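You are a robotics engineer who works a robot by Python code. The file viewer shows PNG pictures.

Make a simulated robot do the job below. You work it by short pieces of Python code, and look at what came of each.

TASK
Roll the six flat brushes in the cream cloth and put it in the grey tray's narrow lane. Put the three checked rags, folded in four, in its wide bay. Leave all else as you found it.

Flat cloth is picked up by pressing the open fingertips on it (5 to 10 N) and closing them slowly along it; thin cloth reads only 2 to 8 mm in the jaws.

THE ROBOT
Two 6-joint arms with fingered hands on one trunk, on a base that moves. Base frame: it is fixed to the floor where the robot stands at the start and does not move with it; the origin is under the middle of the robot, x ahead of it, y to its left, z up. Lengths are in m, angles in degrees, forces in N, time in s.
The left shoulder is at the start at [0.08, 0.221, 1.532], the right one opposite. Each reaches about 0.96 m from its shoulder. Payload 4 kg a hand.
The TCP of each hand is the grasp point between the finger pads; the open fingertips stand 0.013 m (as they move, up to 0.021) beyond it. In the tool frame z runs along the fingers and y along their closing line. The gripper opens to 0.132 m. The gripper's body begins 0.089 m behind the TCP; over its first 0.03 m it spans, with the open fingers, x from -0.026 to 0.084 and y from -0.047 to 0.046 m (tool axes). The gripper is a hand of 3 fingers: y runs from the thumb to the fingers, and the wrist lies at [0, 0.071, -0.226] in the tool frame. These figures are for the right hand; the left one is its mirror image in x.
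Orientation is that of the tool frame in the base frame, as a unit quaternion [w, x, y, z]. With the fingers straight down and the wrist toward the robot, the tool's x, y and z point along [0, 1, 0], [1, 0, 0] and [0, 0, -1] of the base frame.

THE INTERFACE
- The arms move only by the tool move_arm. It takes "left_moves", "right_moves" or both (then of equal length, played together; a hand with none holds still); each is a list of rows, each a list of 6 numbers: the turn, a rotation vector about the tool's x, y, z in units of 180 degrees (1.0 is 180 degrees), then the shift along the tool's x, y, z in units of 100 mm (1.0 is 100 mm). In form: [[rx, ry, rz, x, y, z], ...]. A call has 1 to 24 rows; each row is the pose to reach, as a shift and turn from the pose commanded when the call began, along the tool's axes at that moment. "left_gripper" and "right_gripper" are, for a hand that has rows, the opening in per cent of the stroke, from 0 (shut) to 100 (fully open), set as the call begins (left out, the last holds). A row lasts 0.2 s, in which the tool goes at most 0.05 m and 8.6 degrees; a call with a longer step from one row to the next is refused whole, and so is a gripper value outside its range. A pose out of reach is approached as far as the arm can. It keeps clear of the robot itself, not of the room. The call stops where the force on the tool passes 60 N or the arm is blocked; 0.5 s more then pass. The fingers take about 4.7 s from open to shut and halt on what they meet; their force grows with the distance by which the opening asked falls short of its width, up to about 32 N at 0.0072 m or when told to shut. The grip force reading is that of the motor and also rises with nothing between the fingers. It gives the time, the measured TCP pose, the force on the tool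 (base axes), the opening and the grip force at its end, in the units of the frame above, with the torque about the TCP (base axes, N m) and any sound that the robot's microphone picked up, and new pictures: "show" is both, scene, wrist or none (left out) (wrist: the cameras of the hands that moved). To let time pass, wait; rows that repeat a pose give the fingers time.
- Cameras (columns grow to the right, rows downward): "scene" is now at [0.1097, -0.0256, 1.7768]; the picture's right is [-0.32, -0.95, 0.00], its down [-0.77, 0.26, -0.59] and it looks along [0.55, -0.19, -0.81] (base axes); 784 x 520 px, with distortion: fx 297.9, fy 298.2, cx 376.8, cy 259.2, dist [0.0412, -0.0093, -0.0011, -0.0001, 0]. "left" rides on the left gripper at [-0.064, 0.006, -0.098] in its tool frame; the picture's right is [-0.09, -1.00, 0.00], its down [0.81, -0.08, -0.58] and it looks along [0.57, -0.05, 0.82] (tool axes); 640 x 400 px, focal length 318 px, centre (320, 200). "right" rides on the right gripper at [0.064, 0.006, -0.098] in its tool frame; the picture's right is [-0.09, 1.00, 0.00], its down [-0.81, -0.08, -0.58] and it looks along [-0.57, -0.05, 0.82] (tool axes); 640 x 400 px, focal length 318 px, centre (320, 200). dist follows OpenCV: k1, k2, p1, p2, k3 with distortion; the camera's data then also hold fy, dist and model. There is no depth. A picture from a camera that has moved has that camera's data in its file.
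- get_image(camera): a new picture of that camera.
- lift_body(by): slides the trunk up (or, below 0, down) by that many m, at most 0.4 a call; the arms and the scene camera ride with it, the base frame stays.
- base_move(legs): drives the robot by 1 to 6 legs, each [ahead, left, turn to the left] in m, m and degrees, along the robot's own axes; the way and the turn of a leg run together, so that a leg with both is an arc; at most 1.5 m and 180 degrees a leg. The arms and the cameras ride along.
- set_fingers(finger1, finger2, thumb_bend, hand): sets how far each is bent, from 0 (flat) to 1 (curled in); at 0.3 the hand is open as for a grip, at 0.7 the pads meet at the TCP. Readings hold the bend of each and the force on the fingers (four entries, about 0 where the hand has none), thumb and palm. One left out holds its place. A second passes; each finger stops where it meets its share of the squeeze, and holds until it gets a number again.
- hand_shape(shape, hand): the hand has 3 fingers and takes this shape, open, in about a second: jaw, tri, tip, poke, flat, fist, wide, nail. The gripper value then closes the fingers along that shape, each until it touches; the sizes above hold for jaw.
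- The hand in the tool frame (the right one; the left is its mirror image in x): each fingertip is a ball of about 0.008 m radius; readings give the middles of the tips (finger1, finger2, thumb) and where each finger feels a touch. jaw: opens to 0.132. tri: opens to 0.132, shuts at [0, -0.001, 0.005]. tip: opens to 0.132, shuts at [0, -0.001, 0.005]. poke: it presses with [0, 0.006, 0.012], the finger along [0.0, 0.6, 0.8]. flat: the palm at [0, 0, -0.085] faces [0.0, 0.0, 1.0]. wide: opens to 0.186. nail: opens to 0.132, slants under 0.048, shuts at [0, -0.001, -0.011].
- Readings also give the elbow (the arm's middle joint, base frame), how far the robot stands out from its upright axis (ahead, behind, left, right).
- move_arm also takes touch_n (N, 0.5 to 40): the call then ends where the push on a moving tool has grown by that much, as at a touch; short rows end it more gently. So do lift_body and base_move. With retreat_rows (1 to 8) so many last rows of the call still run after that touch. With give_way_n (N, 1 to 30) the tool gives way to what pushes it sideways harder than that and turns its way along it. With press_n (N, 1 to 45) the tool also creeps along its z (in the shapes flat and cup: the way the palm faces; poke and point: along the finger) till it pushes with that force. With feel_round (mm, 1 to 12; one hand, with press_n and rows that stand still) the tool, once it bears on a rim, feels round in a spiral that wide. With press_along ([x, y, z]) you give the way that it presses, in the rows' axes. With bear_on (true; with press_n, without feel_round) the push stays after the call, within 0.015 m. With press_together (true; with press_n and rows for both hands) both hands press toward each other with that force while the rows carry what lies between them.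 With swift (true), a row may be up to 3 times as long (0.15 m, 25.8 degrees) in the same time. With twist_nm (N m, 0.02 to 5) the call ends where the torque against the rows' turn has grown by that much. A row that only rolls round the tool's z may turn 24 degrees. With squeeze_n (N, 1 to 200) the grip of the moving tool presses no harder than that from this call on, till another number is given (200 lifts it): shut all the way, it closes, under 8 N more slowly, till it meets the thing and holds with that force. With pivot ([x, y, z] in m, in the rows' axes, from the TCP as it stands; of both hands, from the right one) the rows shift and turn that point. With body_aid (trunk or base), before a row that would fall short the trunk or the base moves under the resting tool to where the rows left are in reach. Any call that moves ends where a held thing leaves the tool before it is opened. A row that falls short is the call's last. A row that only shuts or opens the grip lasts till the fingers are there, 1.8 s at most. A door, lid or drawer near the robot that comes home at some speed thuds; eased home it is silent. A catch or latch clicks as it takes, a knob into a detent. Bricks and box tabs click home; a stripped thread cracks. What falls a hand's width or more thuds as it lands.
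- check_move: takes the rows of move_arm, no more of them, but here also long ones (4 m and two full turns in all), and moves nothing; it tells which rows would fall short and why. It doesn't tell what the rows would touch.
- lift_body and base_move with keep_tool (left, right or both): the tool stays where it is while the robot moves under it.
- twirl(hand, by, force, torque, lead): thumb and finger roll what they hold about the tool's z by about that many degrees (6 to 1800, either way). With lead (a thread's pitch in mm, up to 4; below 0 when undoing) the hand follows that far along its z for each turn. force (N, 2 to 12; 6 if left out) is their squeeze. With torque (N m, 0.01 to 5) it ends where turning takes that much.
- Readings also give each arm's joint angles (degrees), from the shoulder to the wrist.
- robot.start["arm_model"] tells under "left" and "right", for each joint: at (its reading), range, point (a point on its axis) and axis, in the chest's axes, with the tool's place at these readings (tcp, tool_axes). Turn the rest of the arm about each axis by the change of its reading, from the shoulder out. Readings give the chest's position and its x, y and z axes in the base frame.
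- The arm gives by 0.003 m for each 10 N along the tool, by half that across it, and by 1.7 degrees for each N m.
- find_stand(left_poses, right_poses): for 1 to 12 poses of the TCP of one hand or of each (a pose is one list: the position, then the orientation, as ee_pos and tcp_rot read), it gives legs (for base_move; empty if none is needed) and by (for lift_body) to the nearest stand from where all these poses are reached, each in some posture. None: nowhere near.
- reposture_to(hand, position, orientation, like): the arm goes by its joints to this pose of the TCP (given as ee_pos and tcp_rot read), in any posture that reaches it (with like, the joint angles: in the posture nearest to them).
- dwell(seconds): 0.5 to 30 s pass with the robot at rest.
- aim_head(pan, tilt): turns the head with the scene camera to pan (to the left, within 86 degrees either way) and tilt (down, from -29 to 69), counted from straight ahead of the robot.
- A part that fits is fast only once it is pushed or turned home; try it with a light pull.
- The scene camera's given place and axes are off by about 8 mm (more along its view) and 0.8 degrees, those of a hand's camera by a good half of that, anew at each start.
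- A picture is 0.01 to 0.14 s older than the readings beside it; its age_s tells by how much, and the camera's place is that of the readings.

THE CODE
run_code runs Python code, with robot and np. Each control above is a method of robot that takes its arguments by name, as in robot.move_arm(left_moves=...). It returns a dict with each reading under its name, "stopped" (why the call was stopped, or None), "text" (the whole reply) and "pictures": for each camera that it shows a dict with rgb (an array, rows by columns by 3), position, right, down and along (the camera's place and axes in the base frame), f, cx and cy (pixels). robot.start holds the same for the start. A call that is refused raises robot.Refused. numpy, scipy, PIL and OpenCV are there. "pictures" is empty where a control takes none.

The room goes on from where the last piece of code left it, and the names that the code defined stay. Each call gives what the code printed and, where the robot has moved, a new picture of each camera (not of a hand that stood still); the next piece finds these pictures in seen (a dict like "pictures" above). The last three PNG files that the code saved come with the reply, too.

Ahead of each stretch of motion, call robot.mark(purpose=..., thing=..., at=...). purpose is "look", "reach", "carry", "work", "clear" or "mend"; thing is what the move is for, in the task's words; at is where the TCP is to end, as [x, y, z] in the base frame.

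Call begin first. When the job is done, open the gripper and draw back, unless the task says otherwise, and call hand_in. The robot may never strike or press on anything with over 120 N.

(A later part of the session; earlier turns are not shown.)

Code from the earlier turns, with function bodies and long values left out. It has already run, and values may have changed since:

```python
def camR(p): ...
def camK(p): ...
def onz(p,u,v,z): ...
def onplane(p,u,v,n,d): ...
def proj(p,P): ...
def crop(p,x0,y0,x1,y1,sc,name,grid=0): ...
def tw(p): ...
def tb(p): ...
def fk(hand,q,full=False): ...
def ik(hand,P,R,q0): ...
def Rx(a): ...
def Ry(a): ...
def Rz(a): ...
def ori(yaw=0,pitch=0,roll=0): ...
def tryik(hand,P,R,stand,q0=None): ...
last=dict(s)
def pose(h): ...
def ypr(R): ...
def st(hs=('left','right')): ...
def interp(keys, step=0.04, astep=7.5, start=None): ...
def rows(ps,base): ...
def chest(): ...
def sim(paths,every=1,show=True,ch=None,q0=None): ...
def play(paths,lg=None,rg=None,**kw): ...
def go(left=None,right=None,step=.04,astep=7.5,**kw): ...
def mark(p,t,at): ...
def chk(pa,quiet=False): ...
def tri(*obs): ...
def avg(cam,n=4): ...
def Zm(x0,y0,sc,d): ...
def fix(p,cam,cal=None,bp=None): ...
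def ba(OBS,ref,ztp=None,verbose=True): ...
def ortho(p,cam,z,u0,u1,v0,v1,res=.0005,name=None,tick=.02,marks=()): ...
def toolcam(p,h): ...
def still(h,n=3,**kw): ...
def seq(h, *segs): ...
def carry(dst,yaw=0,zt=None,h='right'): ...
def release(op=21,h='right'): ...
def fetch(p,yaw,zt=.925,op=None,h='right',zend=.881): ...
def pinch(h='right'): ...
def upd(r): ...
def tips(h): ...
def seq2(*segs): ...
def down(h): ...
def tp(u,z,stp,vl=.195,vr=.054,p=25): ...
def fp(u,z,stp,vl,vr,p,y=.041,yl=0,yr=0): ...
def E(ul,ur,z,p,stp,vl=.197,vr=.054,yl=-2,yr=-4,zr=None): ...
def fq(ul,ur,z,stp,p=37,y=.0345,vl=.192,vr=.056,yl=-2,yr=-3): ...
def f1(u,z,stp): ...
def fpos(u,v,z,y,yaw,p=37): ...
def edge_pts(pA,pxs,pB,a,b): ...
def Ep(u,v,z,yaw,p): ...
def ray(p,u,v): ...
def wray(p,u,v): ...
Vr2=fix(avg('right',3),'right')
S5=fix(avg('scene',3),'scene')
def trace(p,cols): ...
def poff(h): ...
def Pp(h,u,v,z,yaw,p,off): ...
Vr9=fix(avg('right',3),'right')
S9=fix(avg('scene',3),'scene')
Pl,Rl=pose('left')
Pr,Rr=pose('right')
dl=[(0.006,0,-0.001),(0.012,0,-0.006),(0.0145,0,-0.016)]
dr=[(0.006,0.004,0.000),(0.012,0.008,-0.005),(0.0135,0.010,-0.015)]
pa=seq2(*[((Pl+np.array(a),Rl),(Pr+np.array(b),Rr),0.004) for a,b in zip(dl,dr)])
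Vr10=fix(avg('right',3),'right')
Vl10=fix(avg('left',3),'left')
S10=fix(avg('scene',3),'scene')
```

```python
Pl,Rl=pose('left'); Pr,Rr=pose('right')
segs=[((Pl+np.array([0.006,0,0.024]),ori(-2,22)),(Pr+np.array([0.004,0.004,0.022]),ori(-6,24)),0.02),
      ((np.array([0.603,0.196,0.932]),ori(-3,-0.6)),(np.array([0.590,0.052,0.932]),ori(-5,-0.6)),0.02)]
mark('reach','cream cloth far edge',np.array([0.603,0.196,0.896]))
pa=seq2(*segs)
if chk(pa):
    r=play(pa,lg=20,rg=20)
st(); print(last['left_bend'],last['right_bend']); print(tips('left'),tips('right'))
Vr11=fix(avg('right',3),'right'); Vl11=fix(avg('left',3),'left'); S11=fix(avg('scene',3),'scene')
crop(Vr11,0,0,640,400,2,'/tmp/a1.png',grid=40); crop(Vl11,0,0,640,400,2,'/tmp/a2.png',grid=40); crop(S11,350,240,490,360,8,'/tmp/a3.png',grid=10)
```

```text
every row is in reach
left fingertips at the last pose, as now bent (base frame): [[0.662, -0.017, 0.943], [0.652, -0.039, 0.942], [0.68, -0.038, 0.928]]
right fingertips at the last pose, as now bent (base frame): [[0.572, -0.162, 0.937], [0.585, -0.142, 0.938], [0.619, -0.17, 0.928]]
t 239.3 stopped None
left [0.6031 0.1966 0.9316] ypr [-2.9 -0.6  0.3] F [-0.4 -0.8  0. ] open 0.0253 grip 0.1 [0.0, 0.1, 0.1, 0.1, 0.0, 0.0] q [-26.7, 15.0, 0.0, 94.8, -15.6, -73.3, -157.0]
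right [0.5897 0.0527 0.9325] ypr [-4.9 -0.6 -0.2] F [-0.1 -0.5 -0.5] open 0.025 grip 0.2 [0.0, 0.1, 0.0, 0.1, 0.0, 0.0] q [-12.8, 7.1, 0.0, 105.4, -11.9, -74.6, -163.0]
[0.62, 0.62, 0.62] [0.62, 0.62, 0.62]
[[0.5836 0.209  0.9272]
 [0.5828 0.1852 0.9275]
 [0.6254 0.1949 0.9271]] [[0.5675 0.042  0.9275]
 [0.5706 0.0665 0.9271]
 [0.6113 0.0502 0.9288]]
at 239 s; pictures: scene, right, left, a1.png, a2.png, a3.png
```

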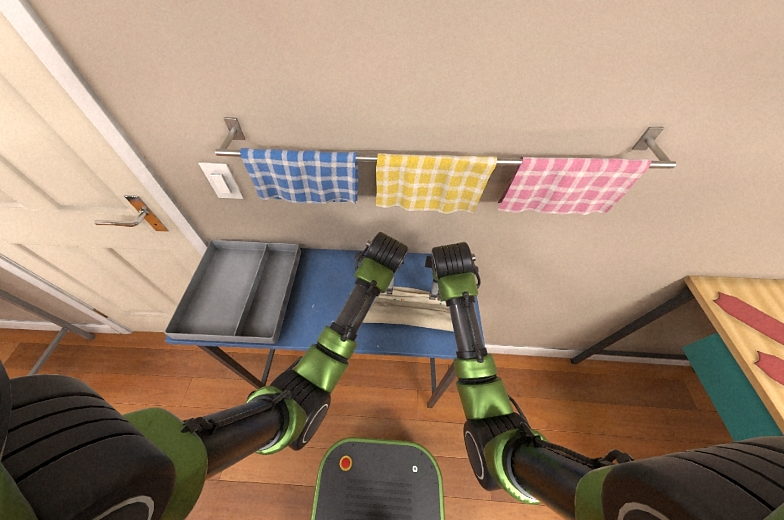

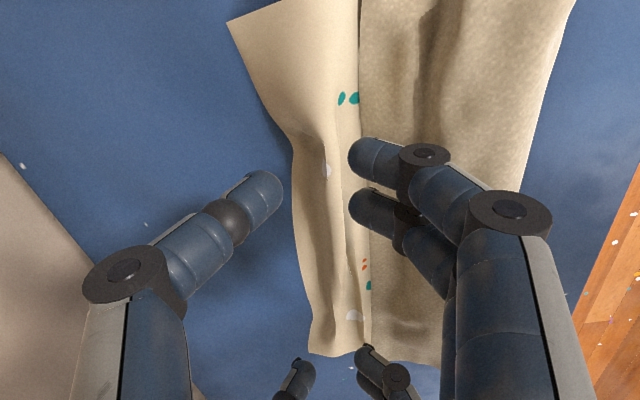

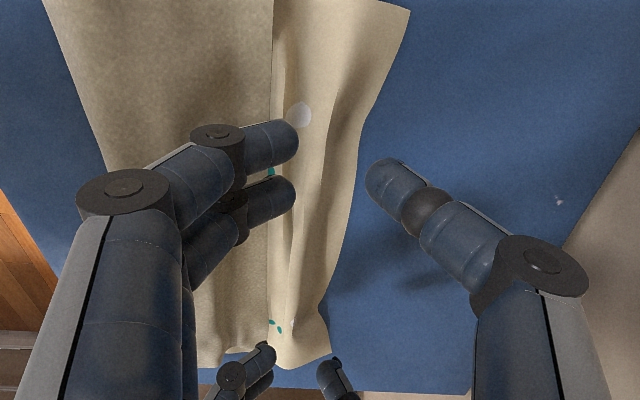

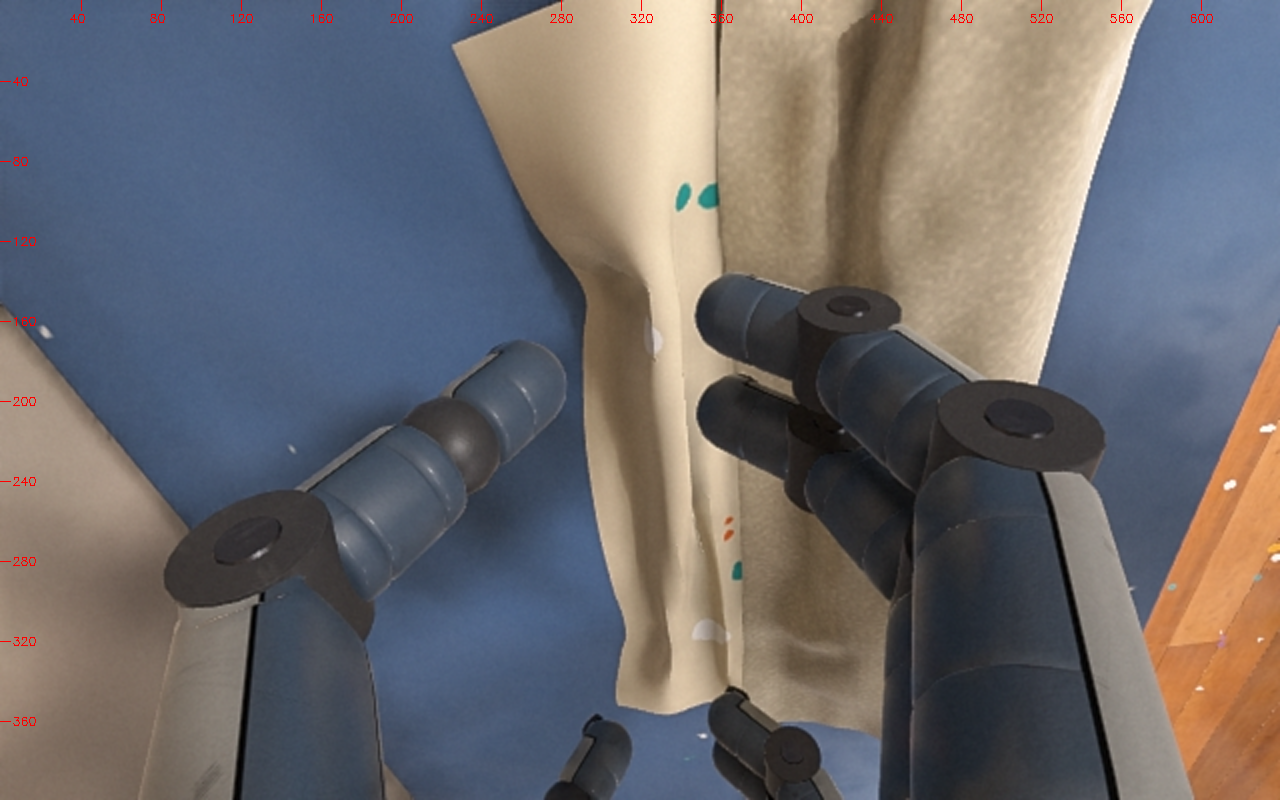

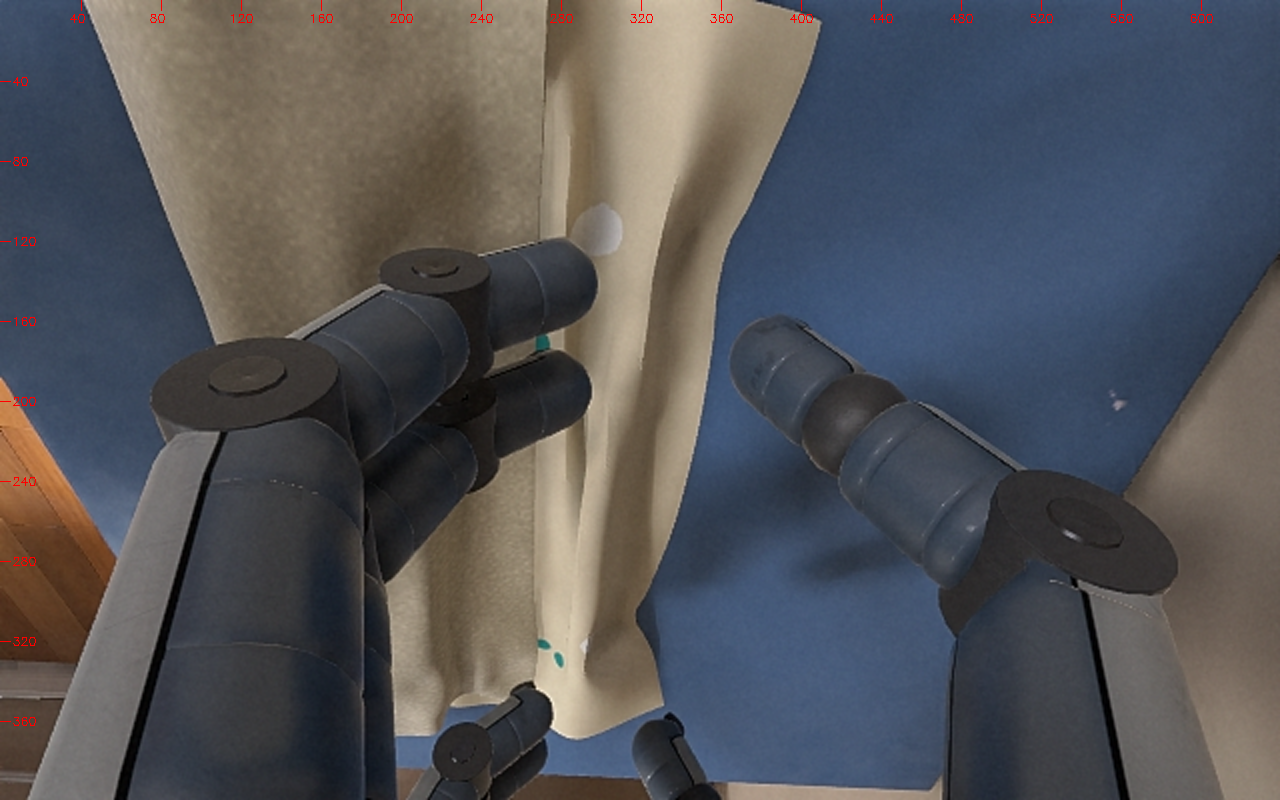

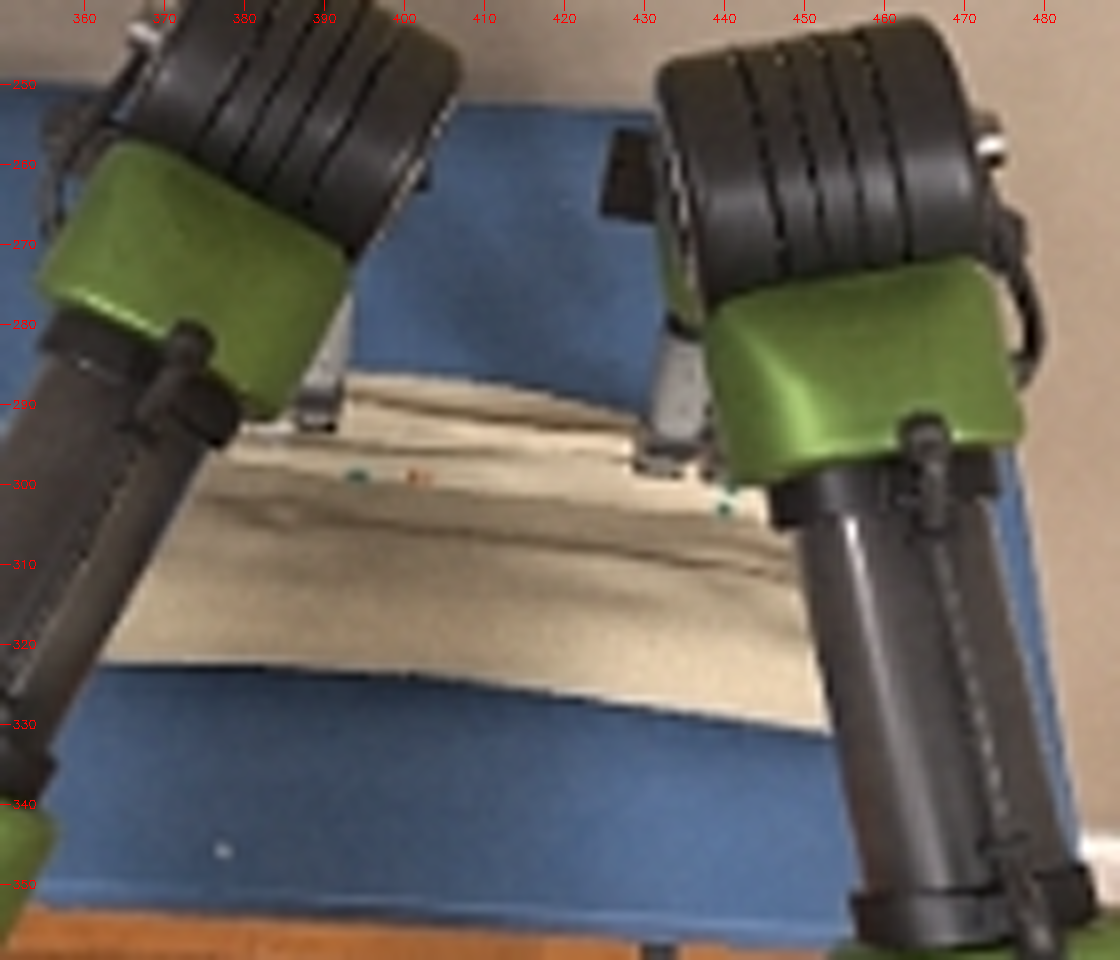

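```python
print('right white spot',tri((Vr11,327.5,170),(Vl11,291.5,323)))
print('right kink',tri((Vr11,291,146),(Vl11,317,305)))
print('left white spot',tri((Vl11,299,114),(Vr11,353,314.5)))
print('teal a',tri((Vr11,341,98),(Vl11,279,329.5)),'teal b',tri((Vr11,354,97),(Vl11,271,321.5)))
print('left kink',tri((Vl11,363,123),(Vr11,312,316)), tri((Vl11,363,123),(Vl10,443,117)))
print('far edge L',edge_pts(Vl11,[(395,45),(380,85),(365,118)],Vl10,(490,25),(445,112)))
print('crest L',edge_pts(Vl11,[(338,80),(330,115),(324,150)],Vl10,(455,72),(428,135)))
print('inner edge L',edge_pts(Vl11,[(271,60),(270,115)],Vl10,(415,42),(385,115)))
print('inner edge R',edge_pts(Vr11,[(358,70),(360,130)],Vr10,(321,140),(345,270)))
print('far corner R',tri((Vr11,226,22),(Vr10,217,106)),'far corner L',tri((Vl11,410,11),(Vl10,501,3)))
ortho(Vl11,None,0.885,0.50,0.66,0.12,0.28,0.0002,'/tmp/a2.png',0.01)
ortho(Vr11,None,0.885,0.50,0.66,-0.03,0.13,0.0002,'/tmp/a3.png',0.01)
```

```text
right white spot (array([0.5856, 0.0582, 0.9019]), [0.5, 0.3])
right kink (array([0.6031, 0.052 , 0.8815]), [0.8, 0.6])
left white spot (array([0.5876, 0.2002, 0.8829]), [0.1, 0.1])
teal a (array([0.5743, 0.0294, 0.8888]), [0.2, 0.1]) teal b (array([0.5678, 0.0317, 0.8837]), [0.8, 0.5])
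left kink (array([0.6194, 0.1971, 0.882 ]), [0.5, 0.3]) (array([0.6192, 0.1977, 0.8822]), [1.0, 1.0])
far edge L [array([0.6284, 0.2329, 0.8824]), array([0.6248, 0.2156, 0.8813]), array([0.6199, 0.1995, 0.8815])]
crest L [array([0.6046, 0.22  , 0.8943]), array([0.6023, 0.2045, 0.8939]), array([0.6006, 0.1864, 0.8924])]
inner edge L [array([0.5772, 0.2272, 0.898 ]), array([0.575 , 0.2027, 0.8931])]
inner edge R [array([0.5648, 0.0202, 0.8821]), array([0.5667, 0.05  , 0.8805])]
far corner R (array([ 0.6178, -0.0088,  0.8818]), [0.6, 0.5]) far corner L (array([0.6323, 0.2456, 0.882 ]), [0.1, 0.1])
at 239 s; pictures: a2.png, a3.png
```

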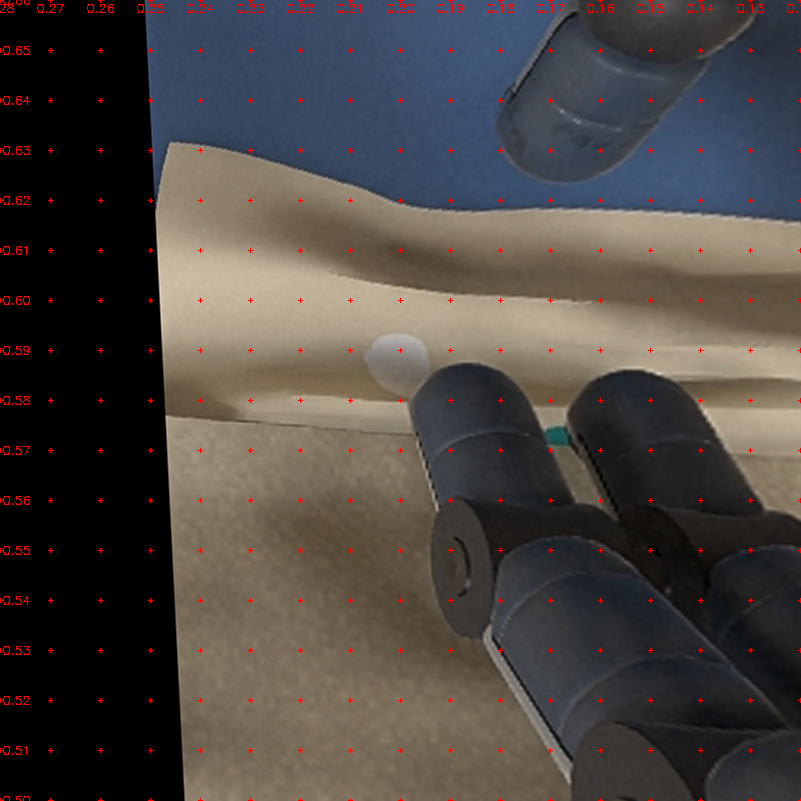

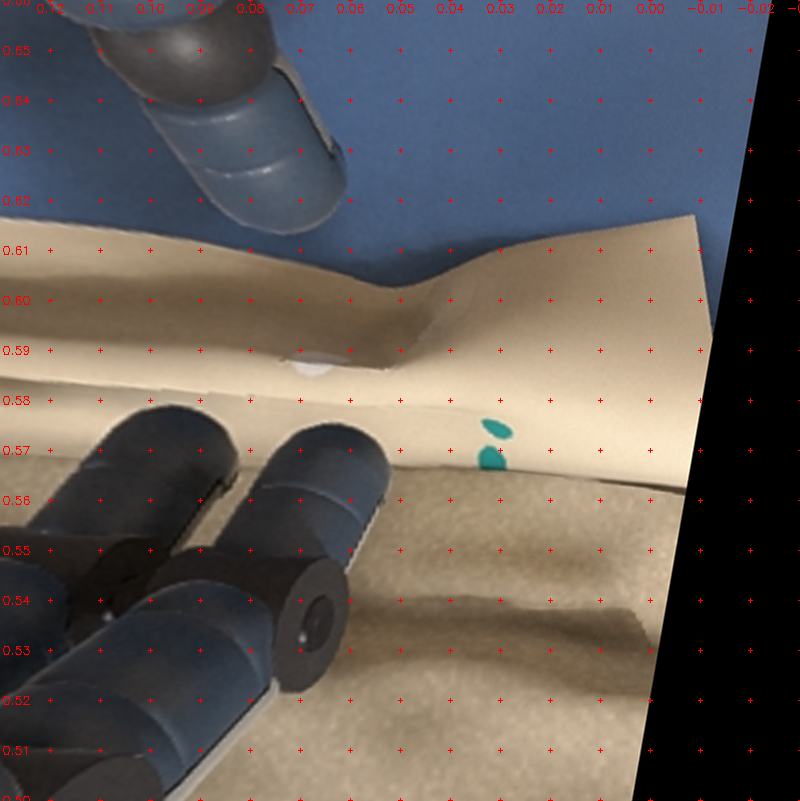

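```python
segs=[((np.array([0.6025,0.196,0.912]),ori(-3,-0.6)),(np.array([0.587,0.058,0.915]),ori(-5,-0.6)),0.012),
      ((np.array([0.6025,0.196,0.8955]),ori(-3,-0.6)),(np.array([0.587,0.058,0.8975]),ori(-5,-0.6)),0.006)]
pa=seq2(*segs)
r=play(pa,lg=15,rg=15)
st(); print(tips('left'),tips('right'))
Vr12=fix(avg('right',2),'right'); Vl12=fix(avg('left',2),'left')
crop(Vr12,160,40,520,320,3,'/tmp/a1.png',grid=40); crop(Vl12,120,40,480,320,3,'/tmp/a2.png',grid=40)
```

```text
t 240.9 stopped None
left [0.6025 0.1957 0.8956] ypr [-2.9 -0.5 -0.2] F [ 0.2 -0.2 -0.1] open 0.0195 grip 0.0 [0.0, 0.1, 0.1, 0.0, 0.0, 0.0] q [-26.6, 13.8, 0.0, 90.2, -15.8, -67.6, -155.2]
right [0.5871 0.0581 0.8973] ypr [-4.9 -0.4 -0.1] F [-0.5 -0.3  0. ] open 0.0195 grip 0.1 [0.0, 0.1, 0.0, 0.0, 0.0, 0.0] q [-13.6, 5.7, 0.0, 101.0, -12.8, -69.1, -160.9]
[[0.585  0.2088 0.891 ]
 [0.5845 0.1844 0.8914]
 [0.6211 0.1945 0.8905]] [[0.5687 0.0477 0.8922]
 [0.5704 0.0716 0.8915]
 [0.6065 0.056  0.8933]]
at 241 s; pictures: scene, right, left, a1.png, a2.png
```

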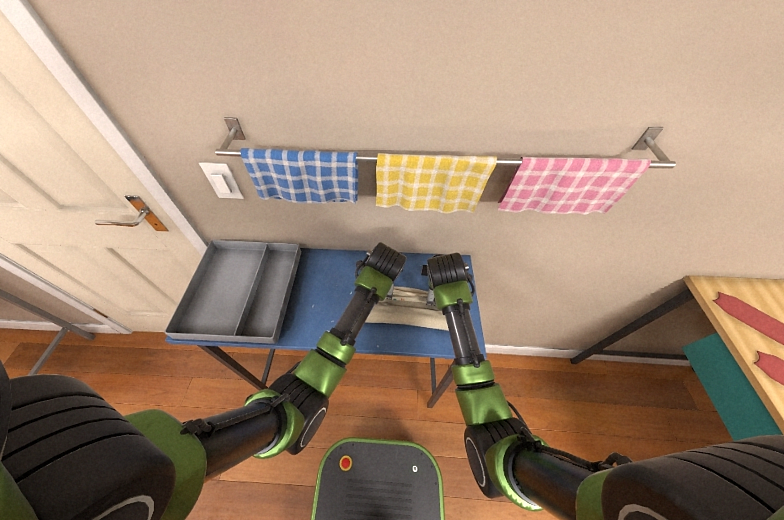

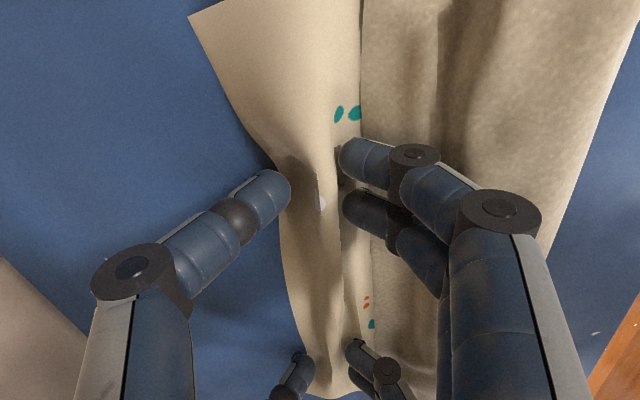

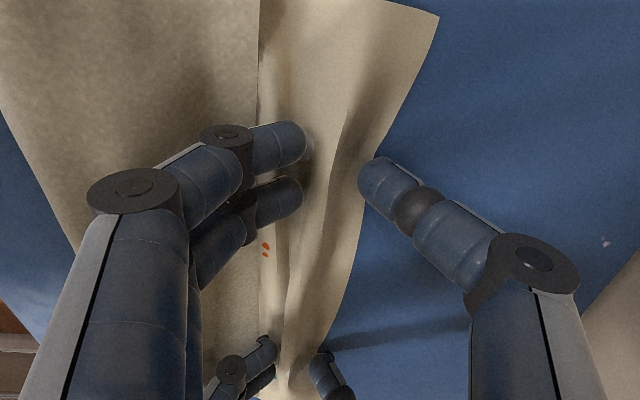

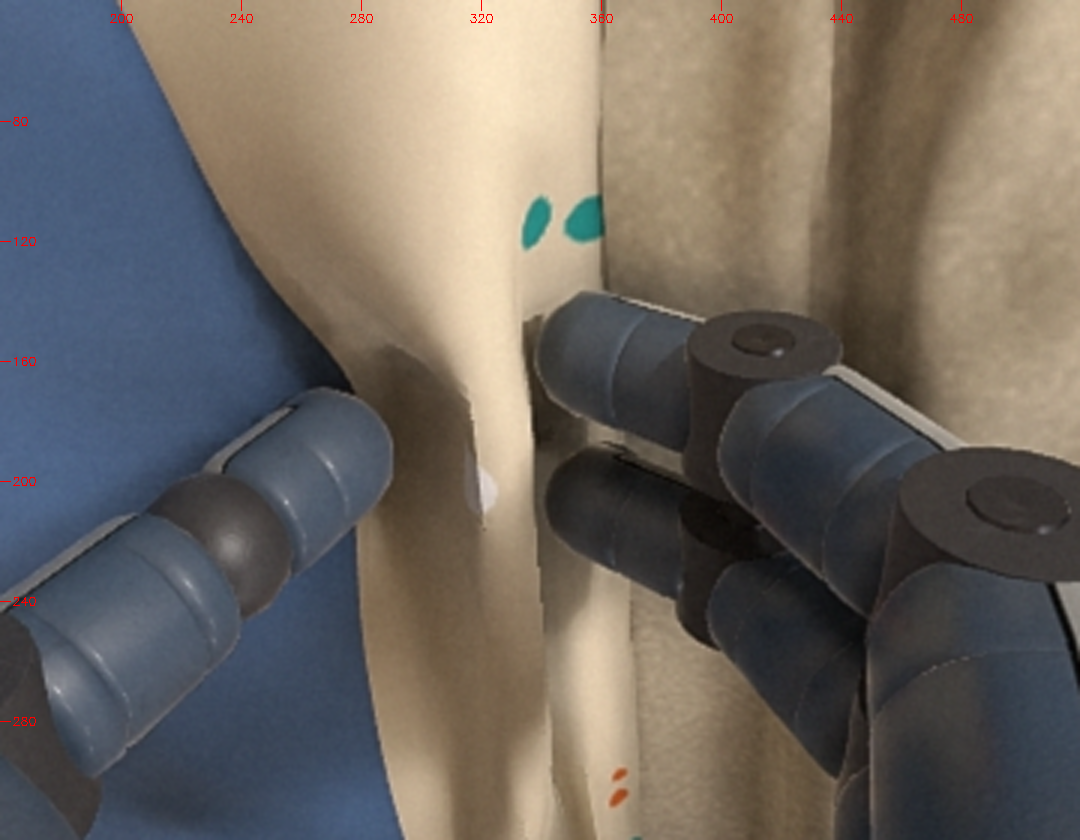

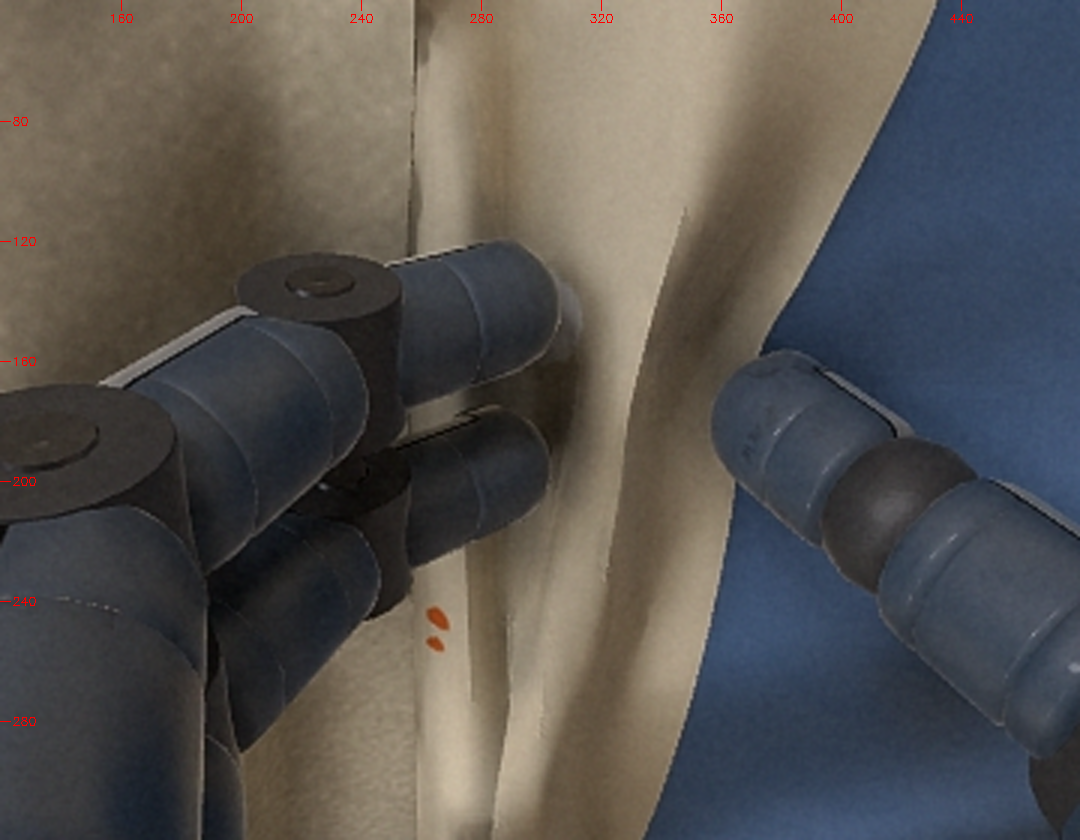

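```python
mark('work','cream cloth far edge',pose('left')[0])
r=upd(robot.move_arm(left_moves=[[0]*6]*4,press_n=6))
print(tips('left')); st(['left'])
r=upd(robot.move_arm(left_moves=[[0]*6]*3,left_gripper=0,press_n=6))
r=upd(robot.move_arm(right_moves=[[0]*6]*2,right_gripper=0))
def gap(h):
    T=tips(h); return round(float(np.linalg.norm(T[2]-(T[0]+T[1])/2)),4)
st(); print(tips('left'),tips('right'),gap('left'),gap('right'))
Vr12=fix(avg('right',2),'right'); Vl12=fix(avg('left',2),'left')
crop(Vr12,160,40,520,320,3,'/tmp/a1.png',grid=40); crop(Vl12,120,40,480,320,3,'/tmp/a2.png',grid=40)
```

```text
[[0.5853 0.2084 0.8898]
 [0.5838 0.1836 0.8896]
 [0.6214 0.194  0.8895]]
t 242.1 stopped None
left [0.6027 0.1953 0.8945] ypr [-3.  -0.4 -0.3] F [-0.5 -0.7  6.9] open 0.0202 grip 0.0 [0.0, 0.0, 0.1, 0.1, 4.0, 0.1] q [-26.6, 13.9, 0.0, 89.9, -15.8, -67.2, -155.1]
t 246.3 stopped None
left [0.6029 0.1953 0.8953] ypr [-2.9 -0.4 -0.3] F [-1.6 -0.7  6.2] open 0.0 grip 32.2 [0.0, 0.0, 0.1, 0.0, 0.1, 0.0] q [-26.6, 14.0, 0.0, 89.9, -15.8, -67.3, -155.2]
right [0.5868 0.0581 0.8976] ypr [-4.9 -0.4 -0.1] F [-0.7  0.2  0.2] open 0.0 grip 31.8 [0.0, 0.1, 0.0, 0.0, 0.1, 0.1] q [-13.6, 5.8, 0.0, 100.9, -12.8, -69.0, -160.9]
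[[0.5989 0.2074 0.8895]
 [0.5988 0.1833 0.8896]
 [0.6094 0.1942 0.8917]] [[0.5887 0.0462 0.8952]
 [0.5832 0.0701 0.8922]
 [0.5891 0.0584 0.8942]] 0.0108 0.0031
at 247 s; pictures: scene, right, left, a1.png, a2.png
```

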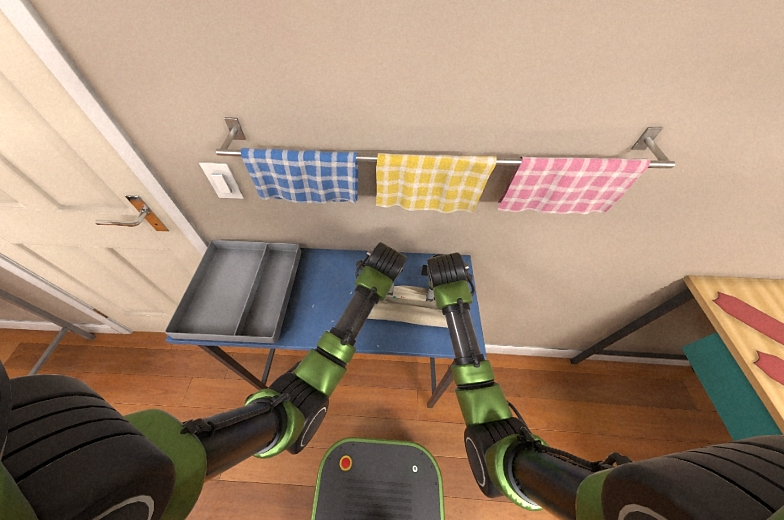

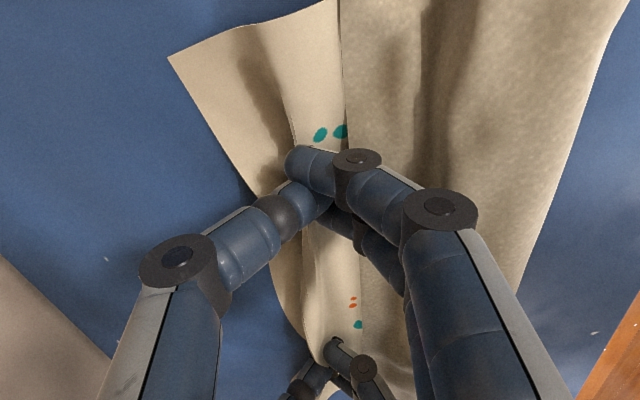

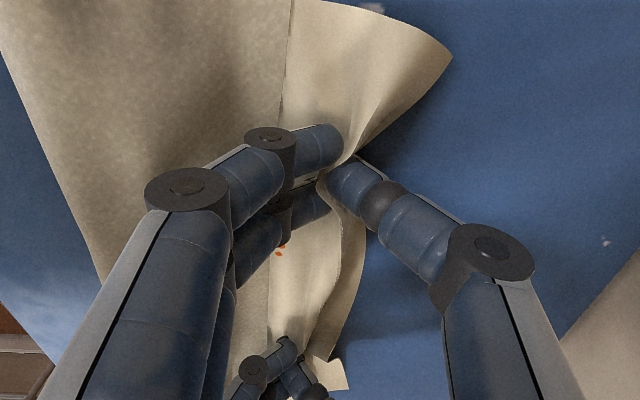

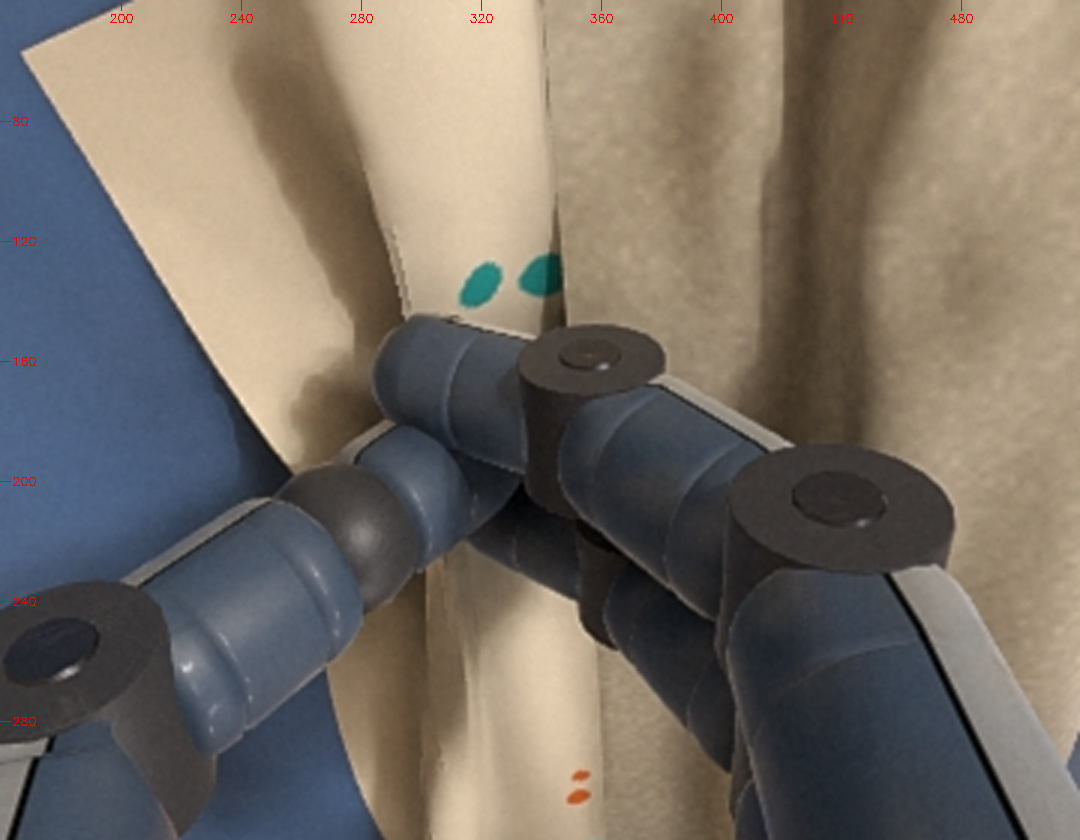

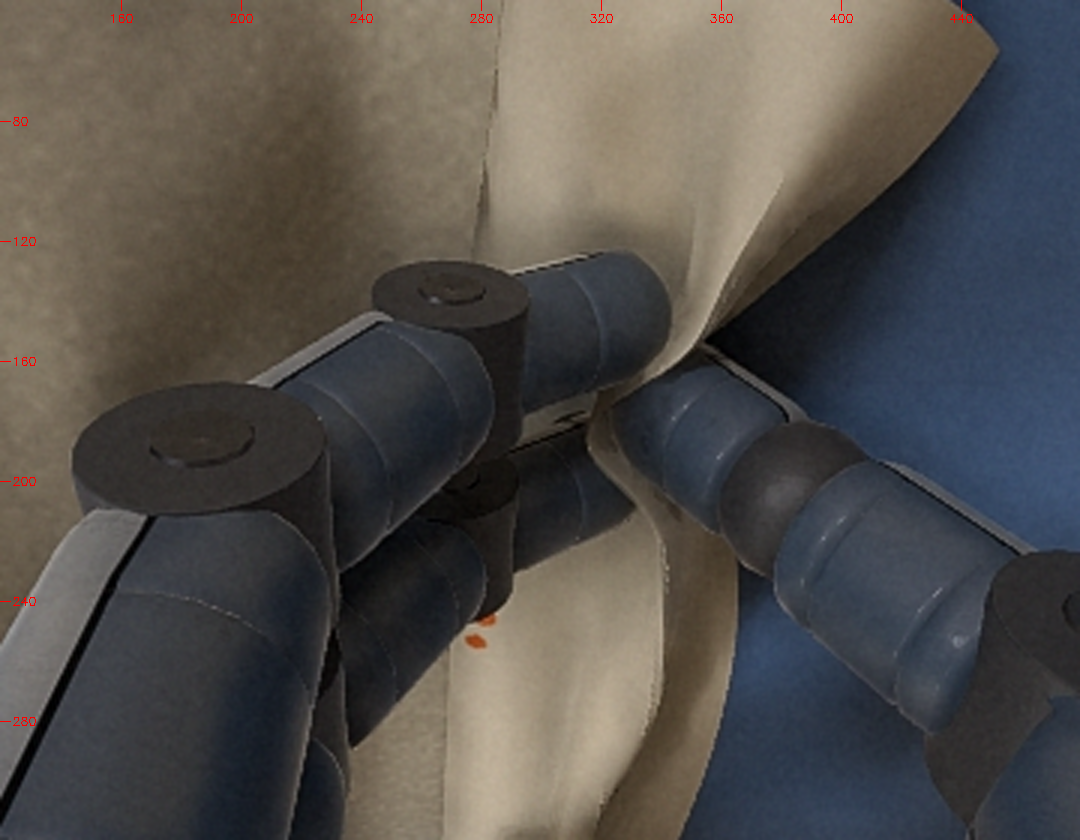

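```python
mark('mend','cream cloth far edge',np.array([0.596,0.05,0.896]))
r=play(seq('right',(np.array([0.590,0.056,0.912]),ori(-5,-0.6),0.008)))
r=play(seq('right',(np.array([0.596,0.050,0.914]),ori(-5,-0.6),0.002)),rg=17)
Vr13=fix(avg('right',3),'right'); Vl13=fix(avg('left',3),'left')
st(['right']); print(tips('right'))
print('teal a',tri((Vr12,320,134),(Vr13,*proj(Vr13,onz(Vr12,320,134,0.886))[0])))
crop(Vr13,160,0,520,320,3,'/tmp/a1.png',grid=20); crop(Vl13,220,280,400,400,6,'/tmp/a2.png',grid=20)
ortho(Vr13,None,0.884,0.50,0.66,-0.03,0.13,0.0002,'/tmp/a3.png',0.01)
```

```text
t 248.9 stopped None
right [0.5957 0.0493 0.9142] ypr [-5.2 -0.8  0.3] F [ 0.3 -0.1 -0.2] open 0.0218 grip 0.0 [0.1, 0.0, 0.0, 0.0, 0.1, 0.0] q [-11.9, 7.5, 0.0, 101.7, -11.3, -71.5, -162.7]
[[0.5755 0.0383 0.9091]
 [0.5772 0.0631 0.91  ]
 [0.6159 0.0477 0.9108]]
teal a (array([0.5822, 0.0368, 0.886 ]), [0.0, 0.0])
at 249 s; pictures: scene, right, a1.png, a2.png, a3.png
```

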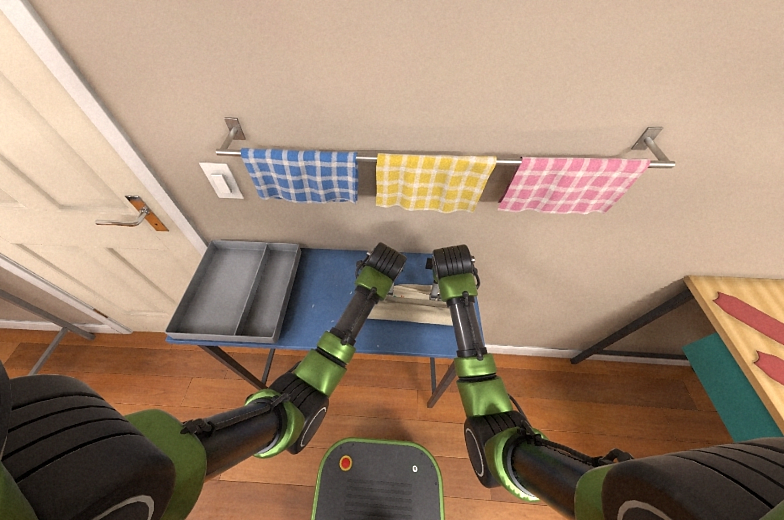

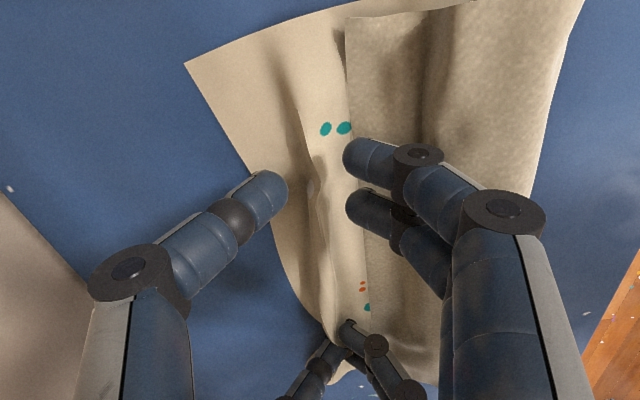

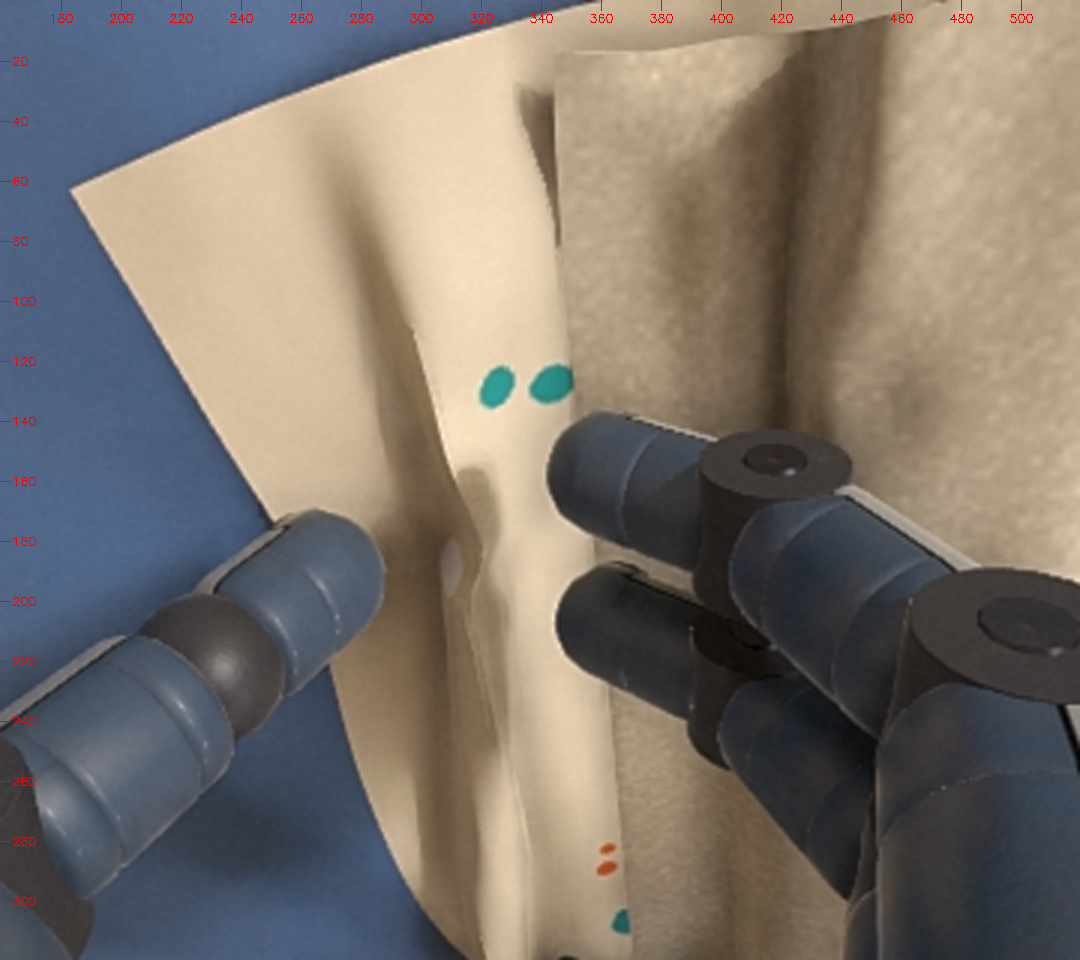

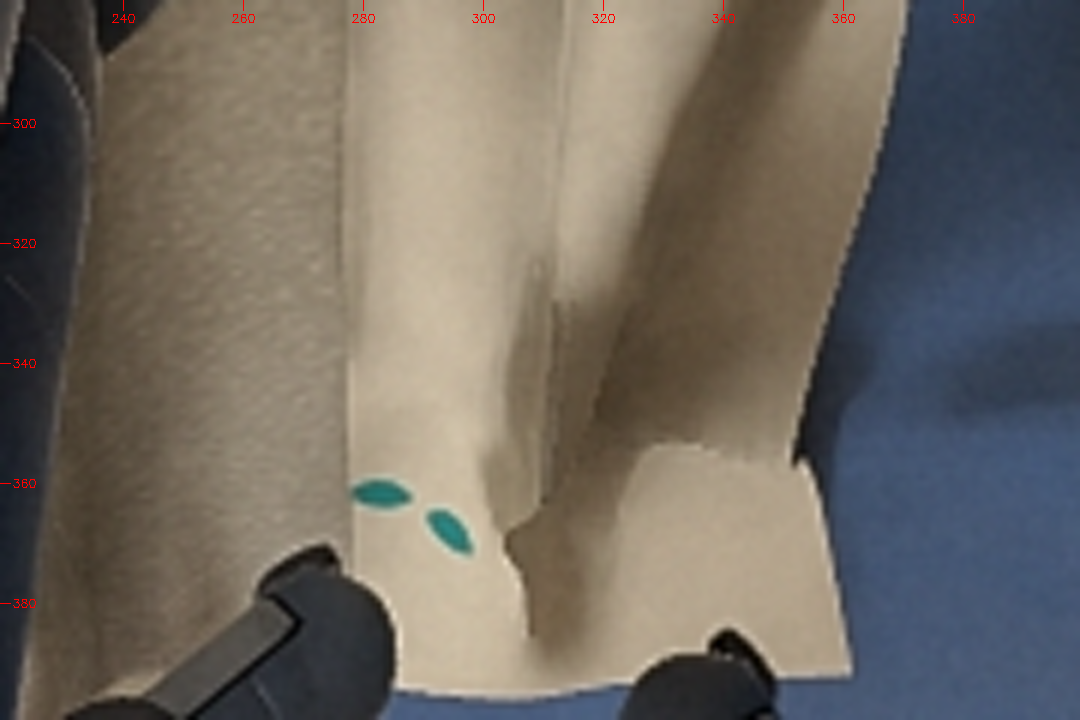

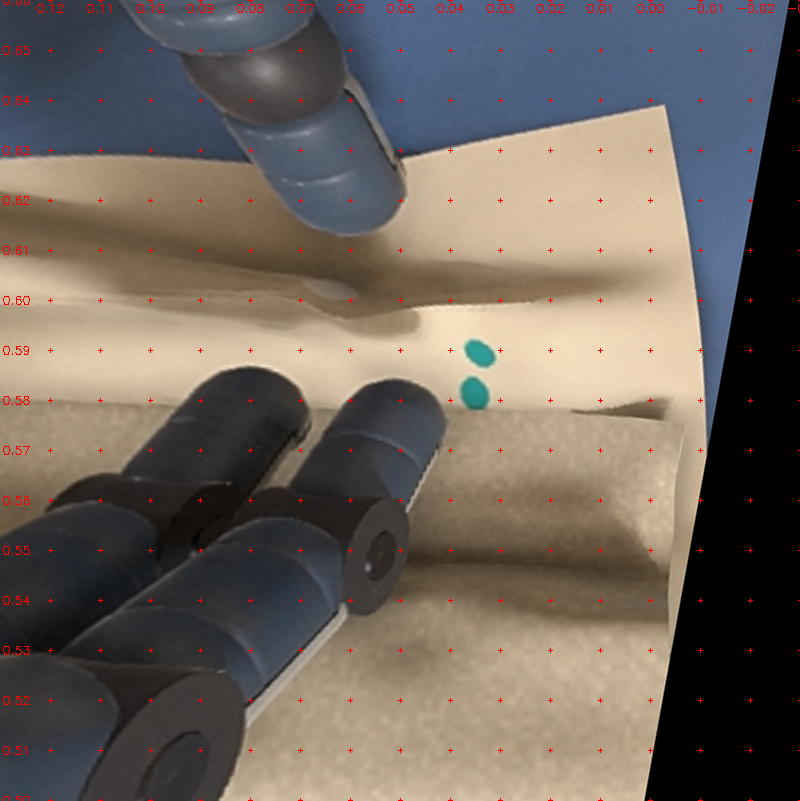

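```python
r=play(seq('right',(np.array([0.6085,0.052,0.908]),ori(-5,-0.5),0.012),(np.array([0.6085,0.052,0.8955]),ori(-5,-0.5),0.006)))
r=upd(robot.move_arm(right_moves=[[0]*6]*4,press_n=7))
print(tips('right')); st(['right'])
r=upd(robot.move_arm(right_moves=[[0]*6]*3,right_gripper=0,press_n=7))
st(); print(tips('left'),tips('right'),gap('left'),gap('right'))
Vr14=fix(avg('right',2),'right'); Vl14=fix(avg('left',2),'left'); S14=fix(avg('scene',3),'scene')
crop(Vr14,160,0,640,320,2,'/tmp/a1.png',grid=40); crop(Vl14,0,0,480,400,2,'/tmp/a2.png',grid=40); crop(S14,350,240,490,360,8,'/tmp/a3.png',grid=10)
```

```text
[[0.5895 0.0412 0.8896]
 [0.5911 0.0659 0.8903]
 [0.6295 0.0506 0.8909]]
t 254.3 stopped None
right [0.6097 0.0523 0.8948] ypr [-5.  -0.2 -0.1] F [-0.7  0.1  8.4] open 0.0218 grip 0.1 [0.0, 0.0, 0.2, 0.0, 0.1, 0.0] q [-12.1, 8.8, 0.0, 96.5, -11.9, -67.2, -162.1]
t 256.5 stopped None
left [0.6029 0.1952 0.8953] ypr [-2.9 -0.4 -0.3] F [-0.7 -0.9  5.6] open 0.0 grip 31.8 [0.0, 0.0, 0.0, 0.0, 0.1, 0.1] q [-26.5, 14.0, 0.0, 89.8, -15.7, -67.2, -155.2]
right [0.6091 0.0522 0.8944] ypr [-4.9 -0.4  0. ] F [-0.3 -0.2  5.8] open 0.0 grip 31.7 [0.0, 0.0, 0.1, 0.1, 0.1, 0.1] q [-12.0, 8.8, 0.0, 96.5, -11.7, -67.4, -162.2]
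[[0.599  0.2073 0.8895]
 [0.5989 0.1832 0.8896]
 [0.6094 0.1941 0.8917]] [[0.6084 0.0401 0.891 ]
 [0.6069 0.065  0.8895]
 [0.6094 0.0521 0.893 ]] 0.0108 0.0032
at 257 s; pictures: scene, right, a1.png, a2.png, a3.png
```

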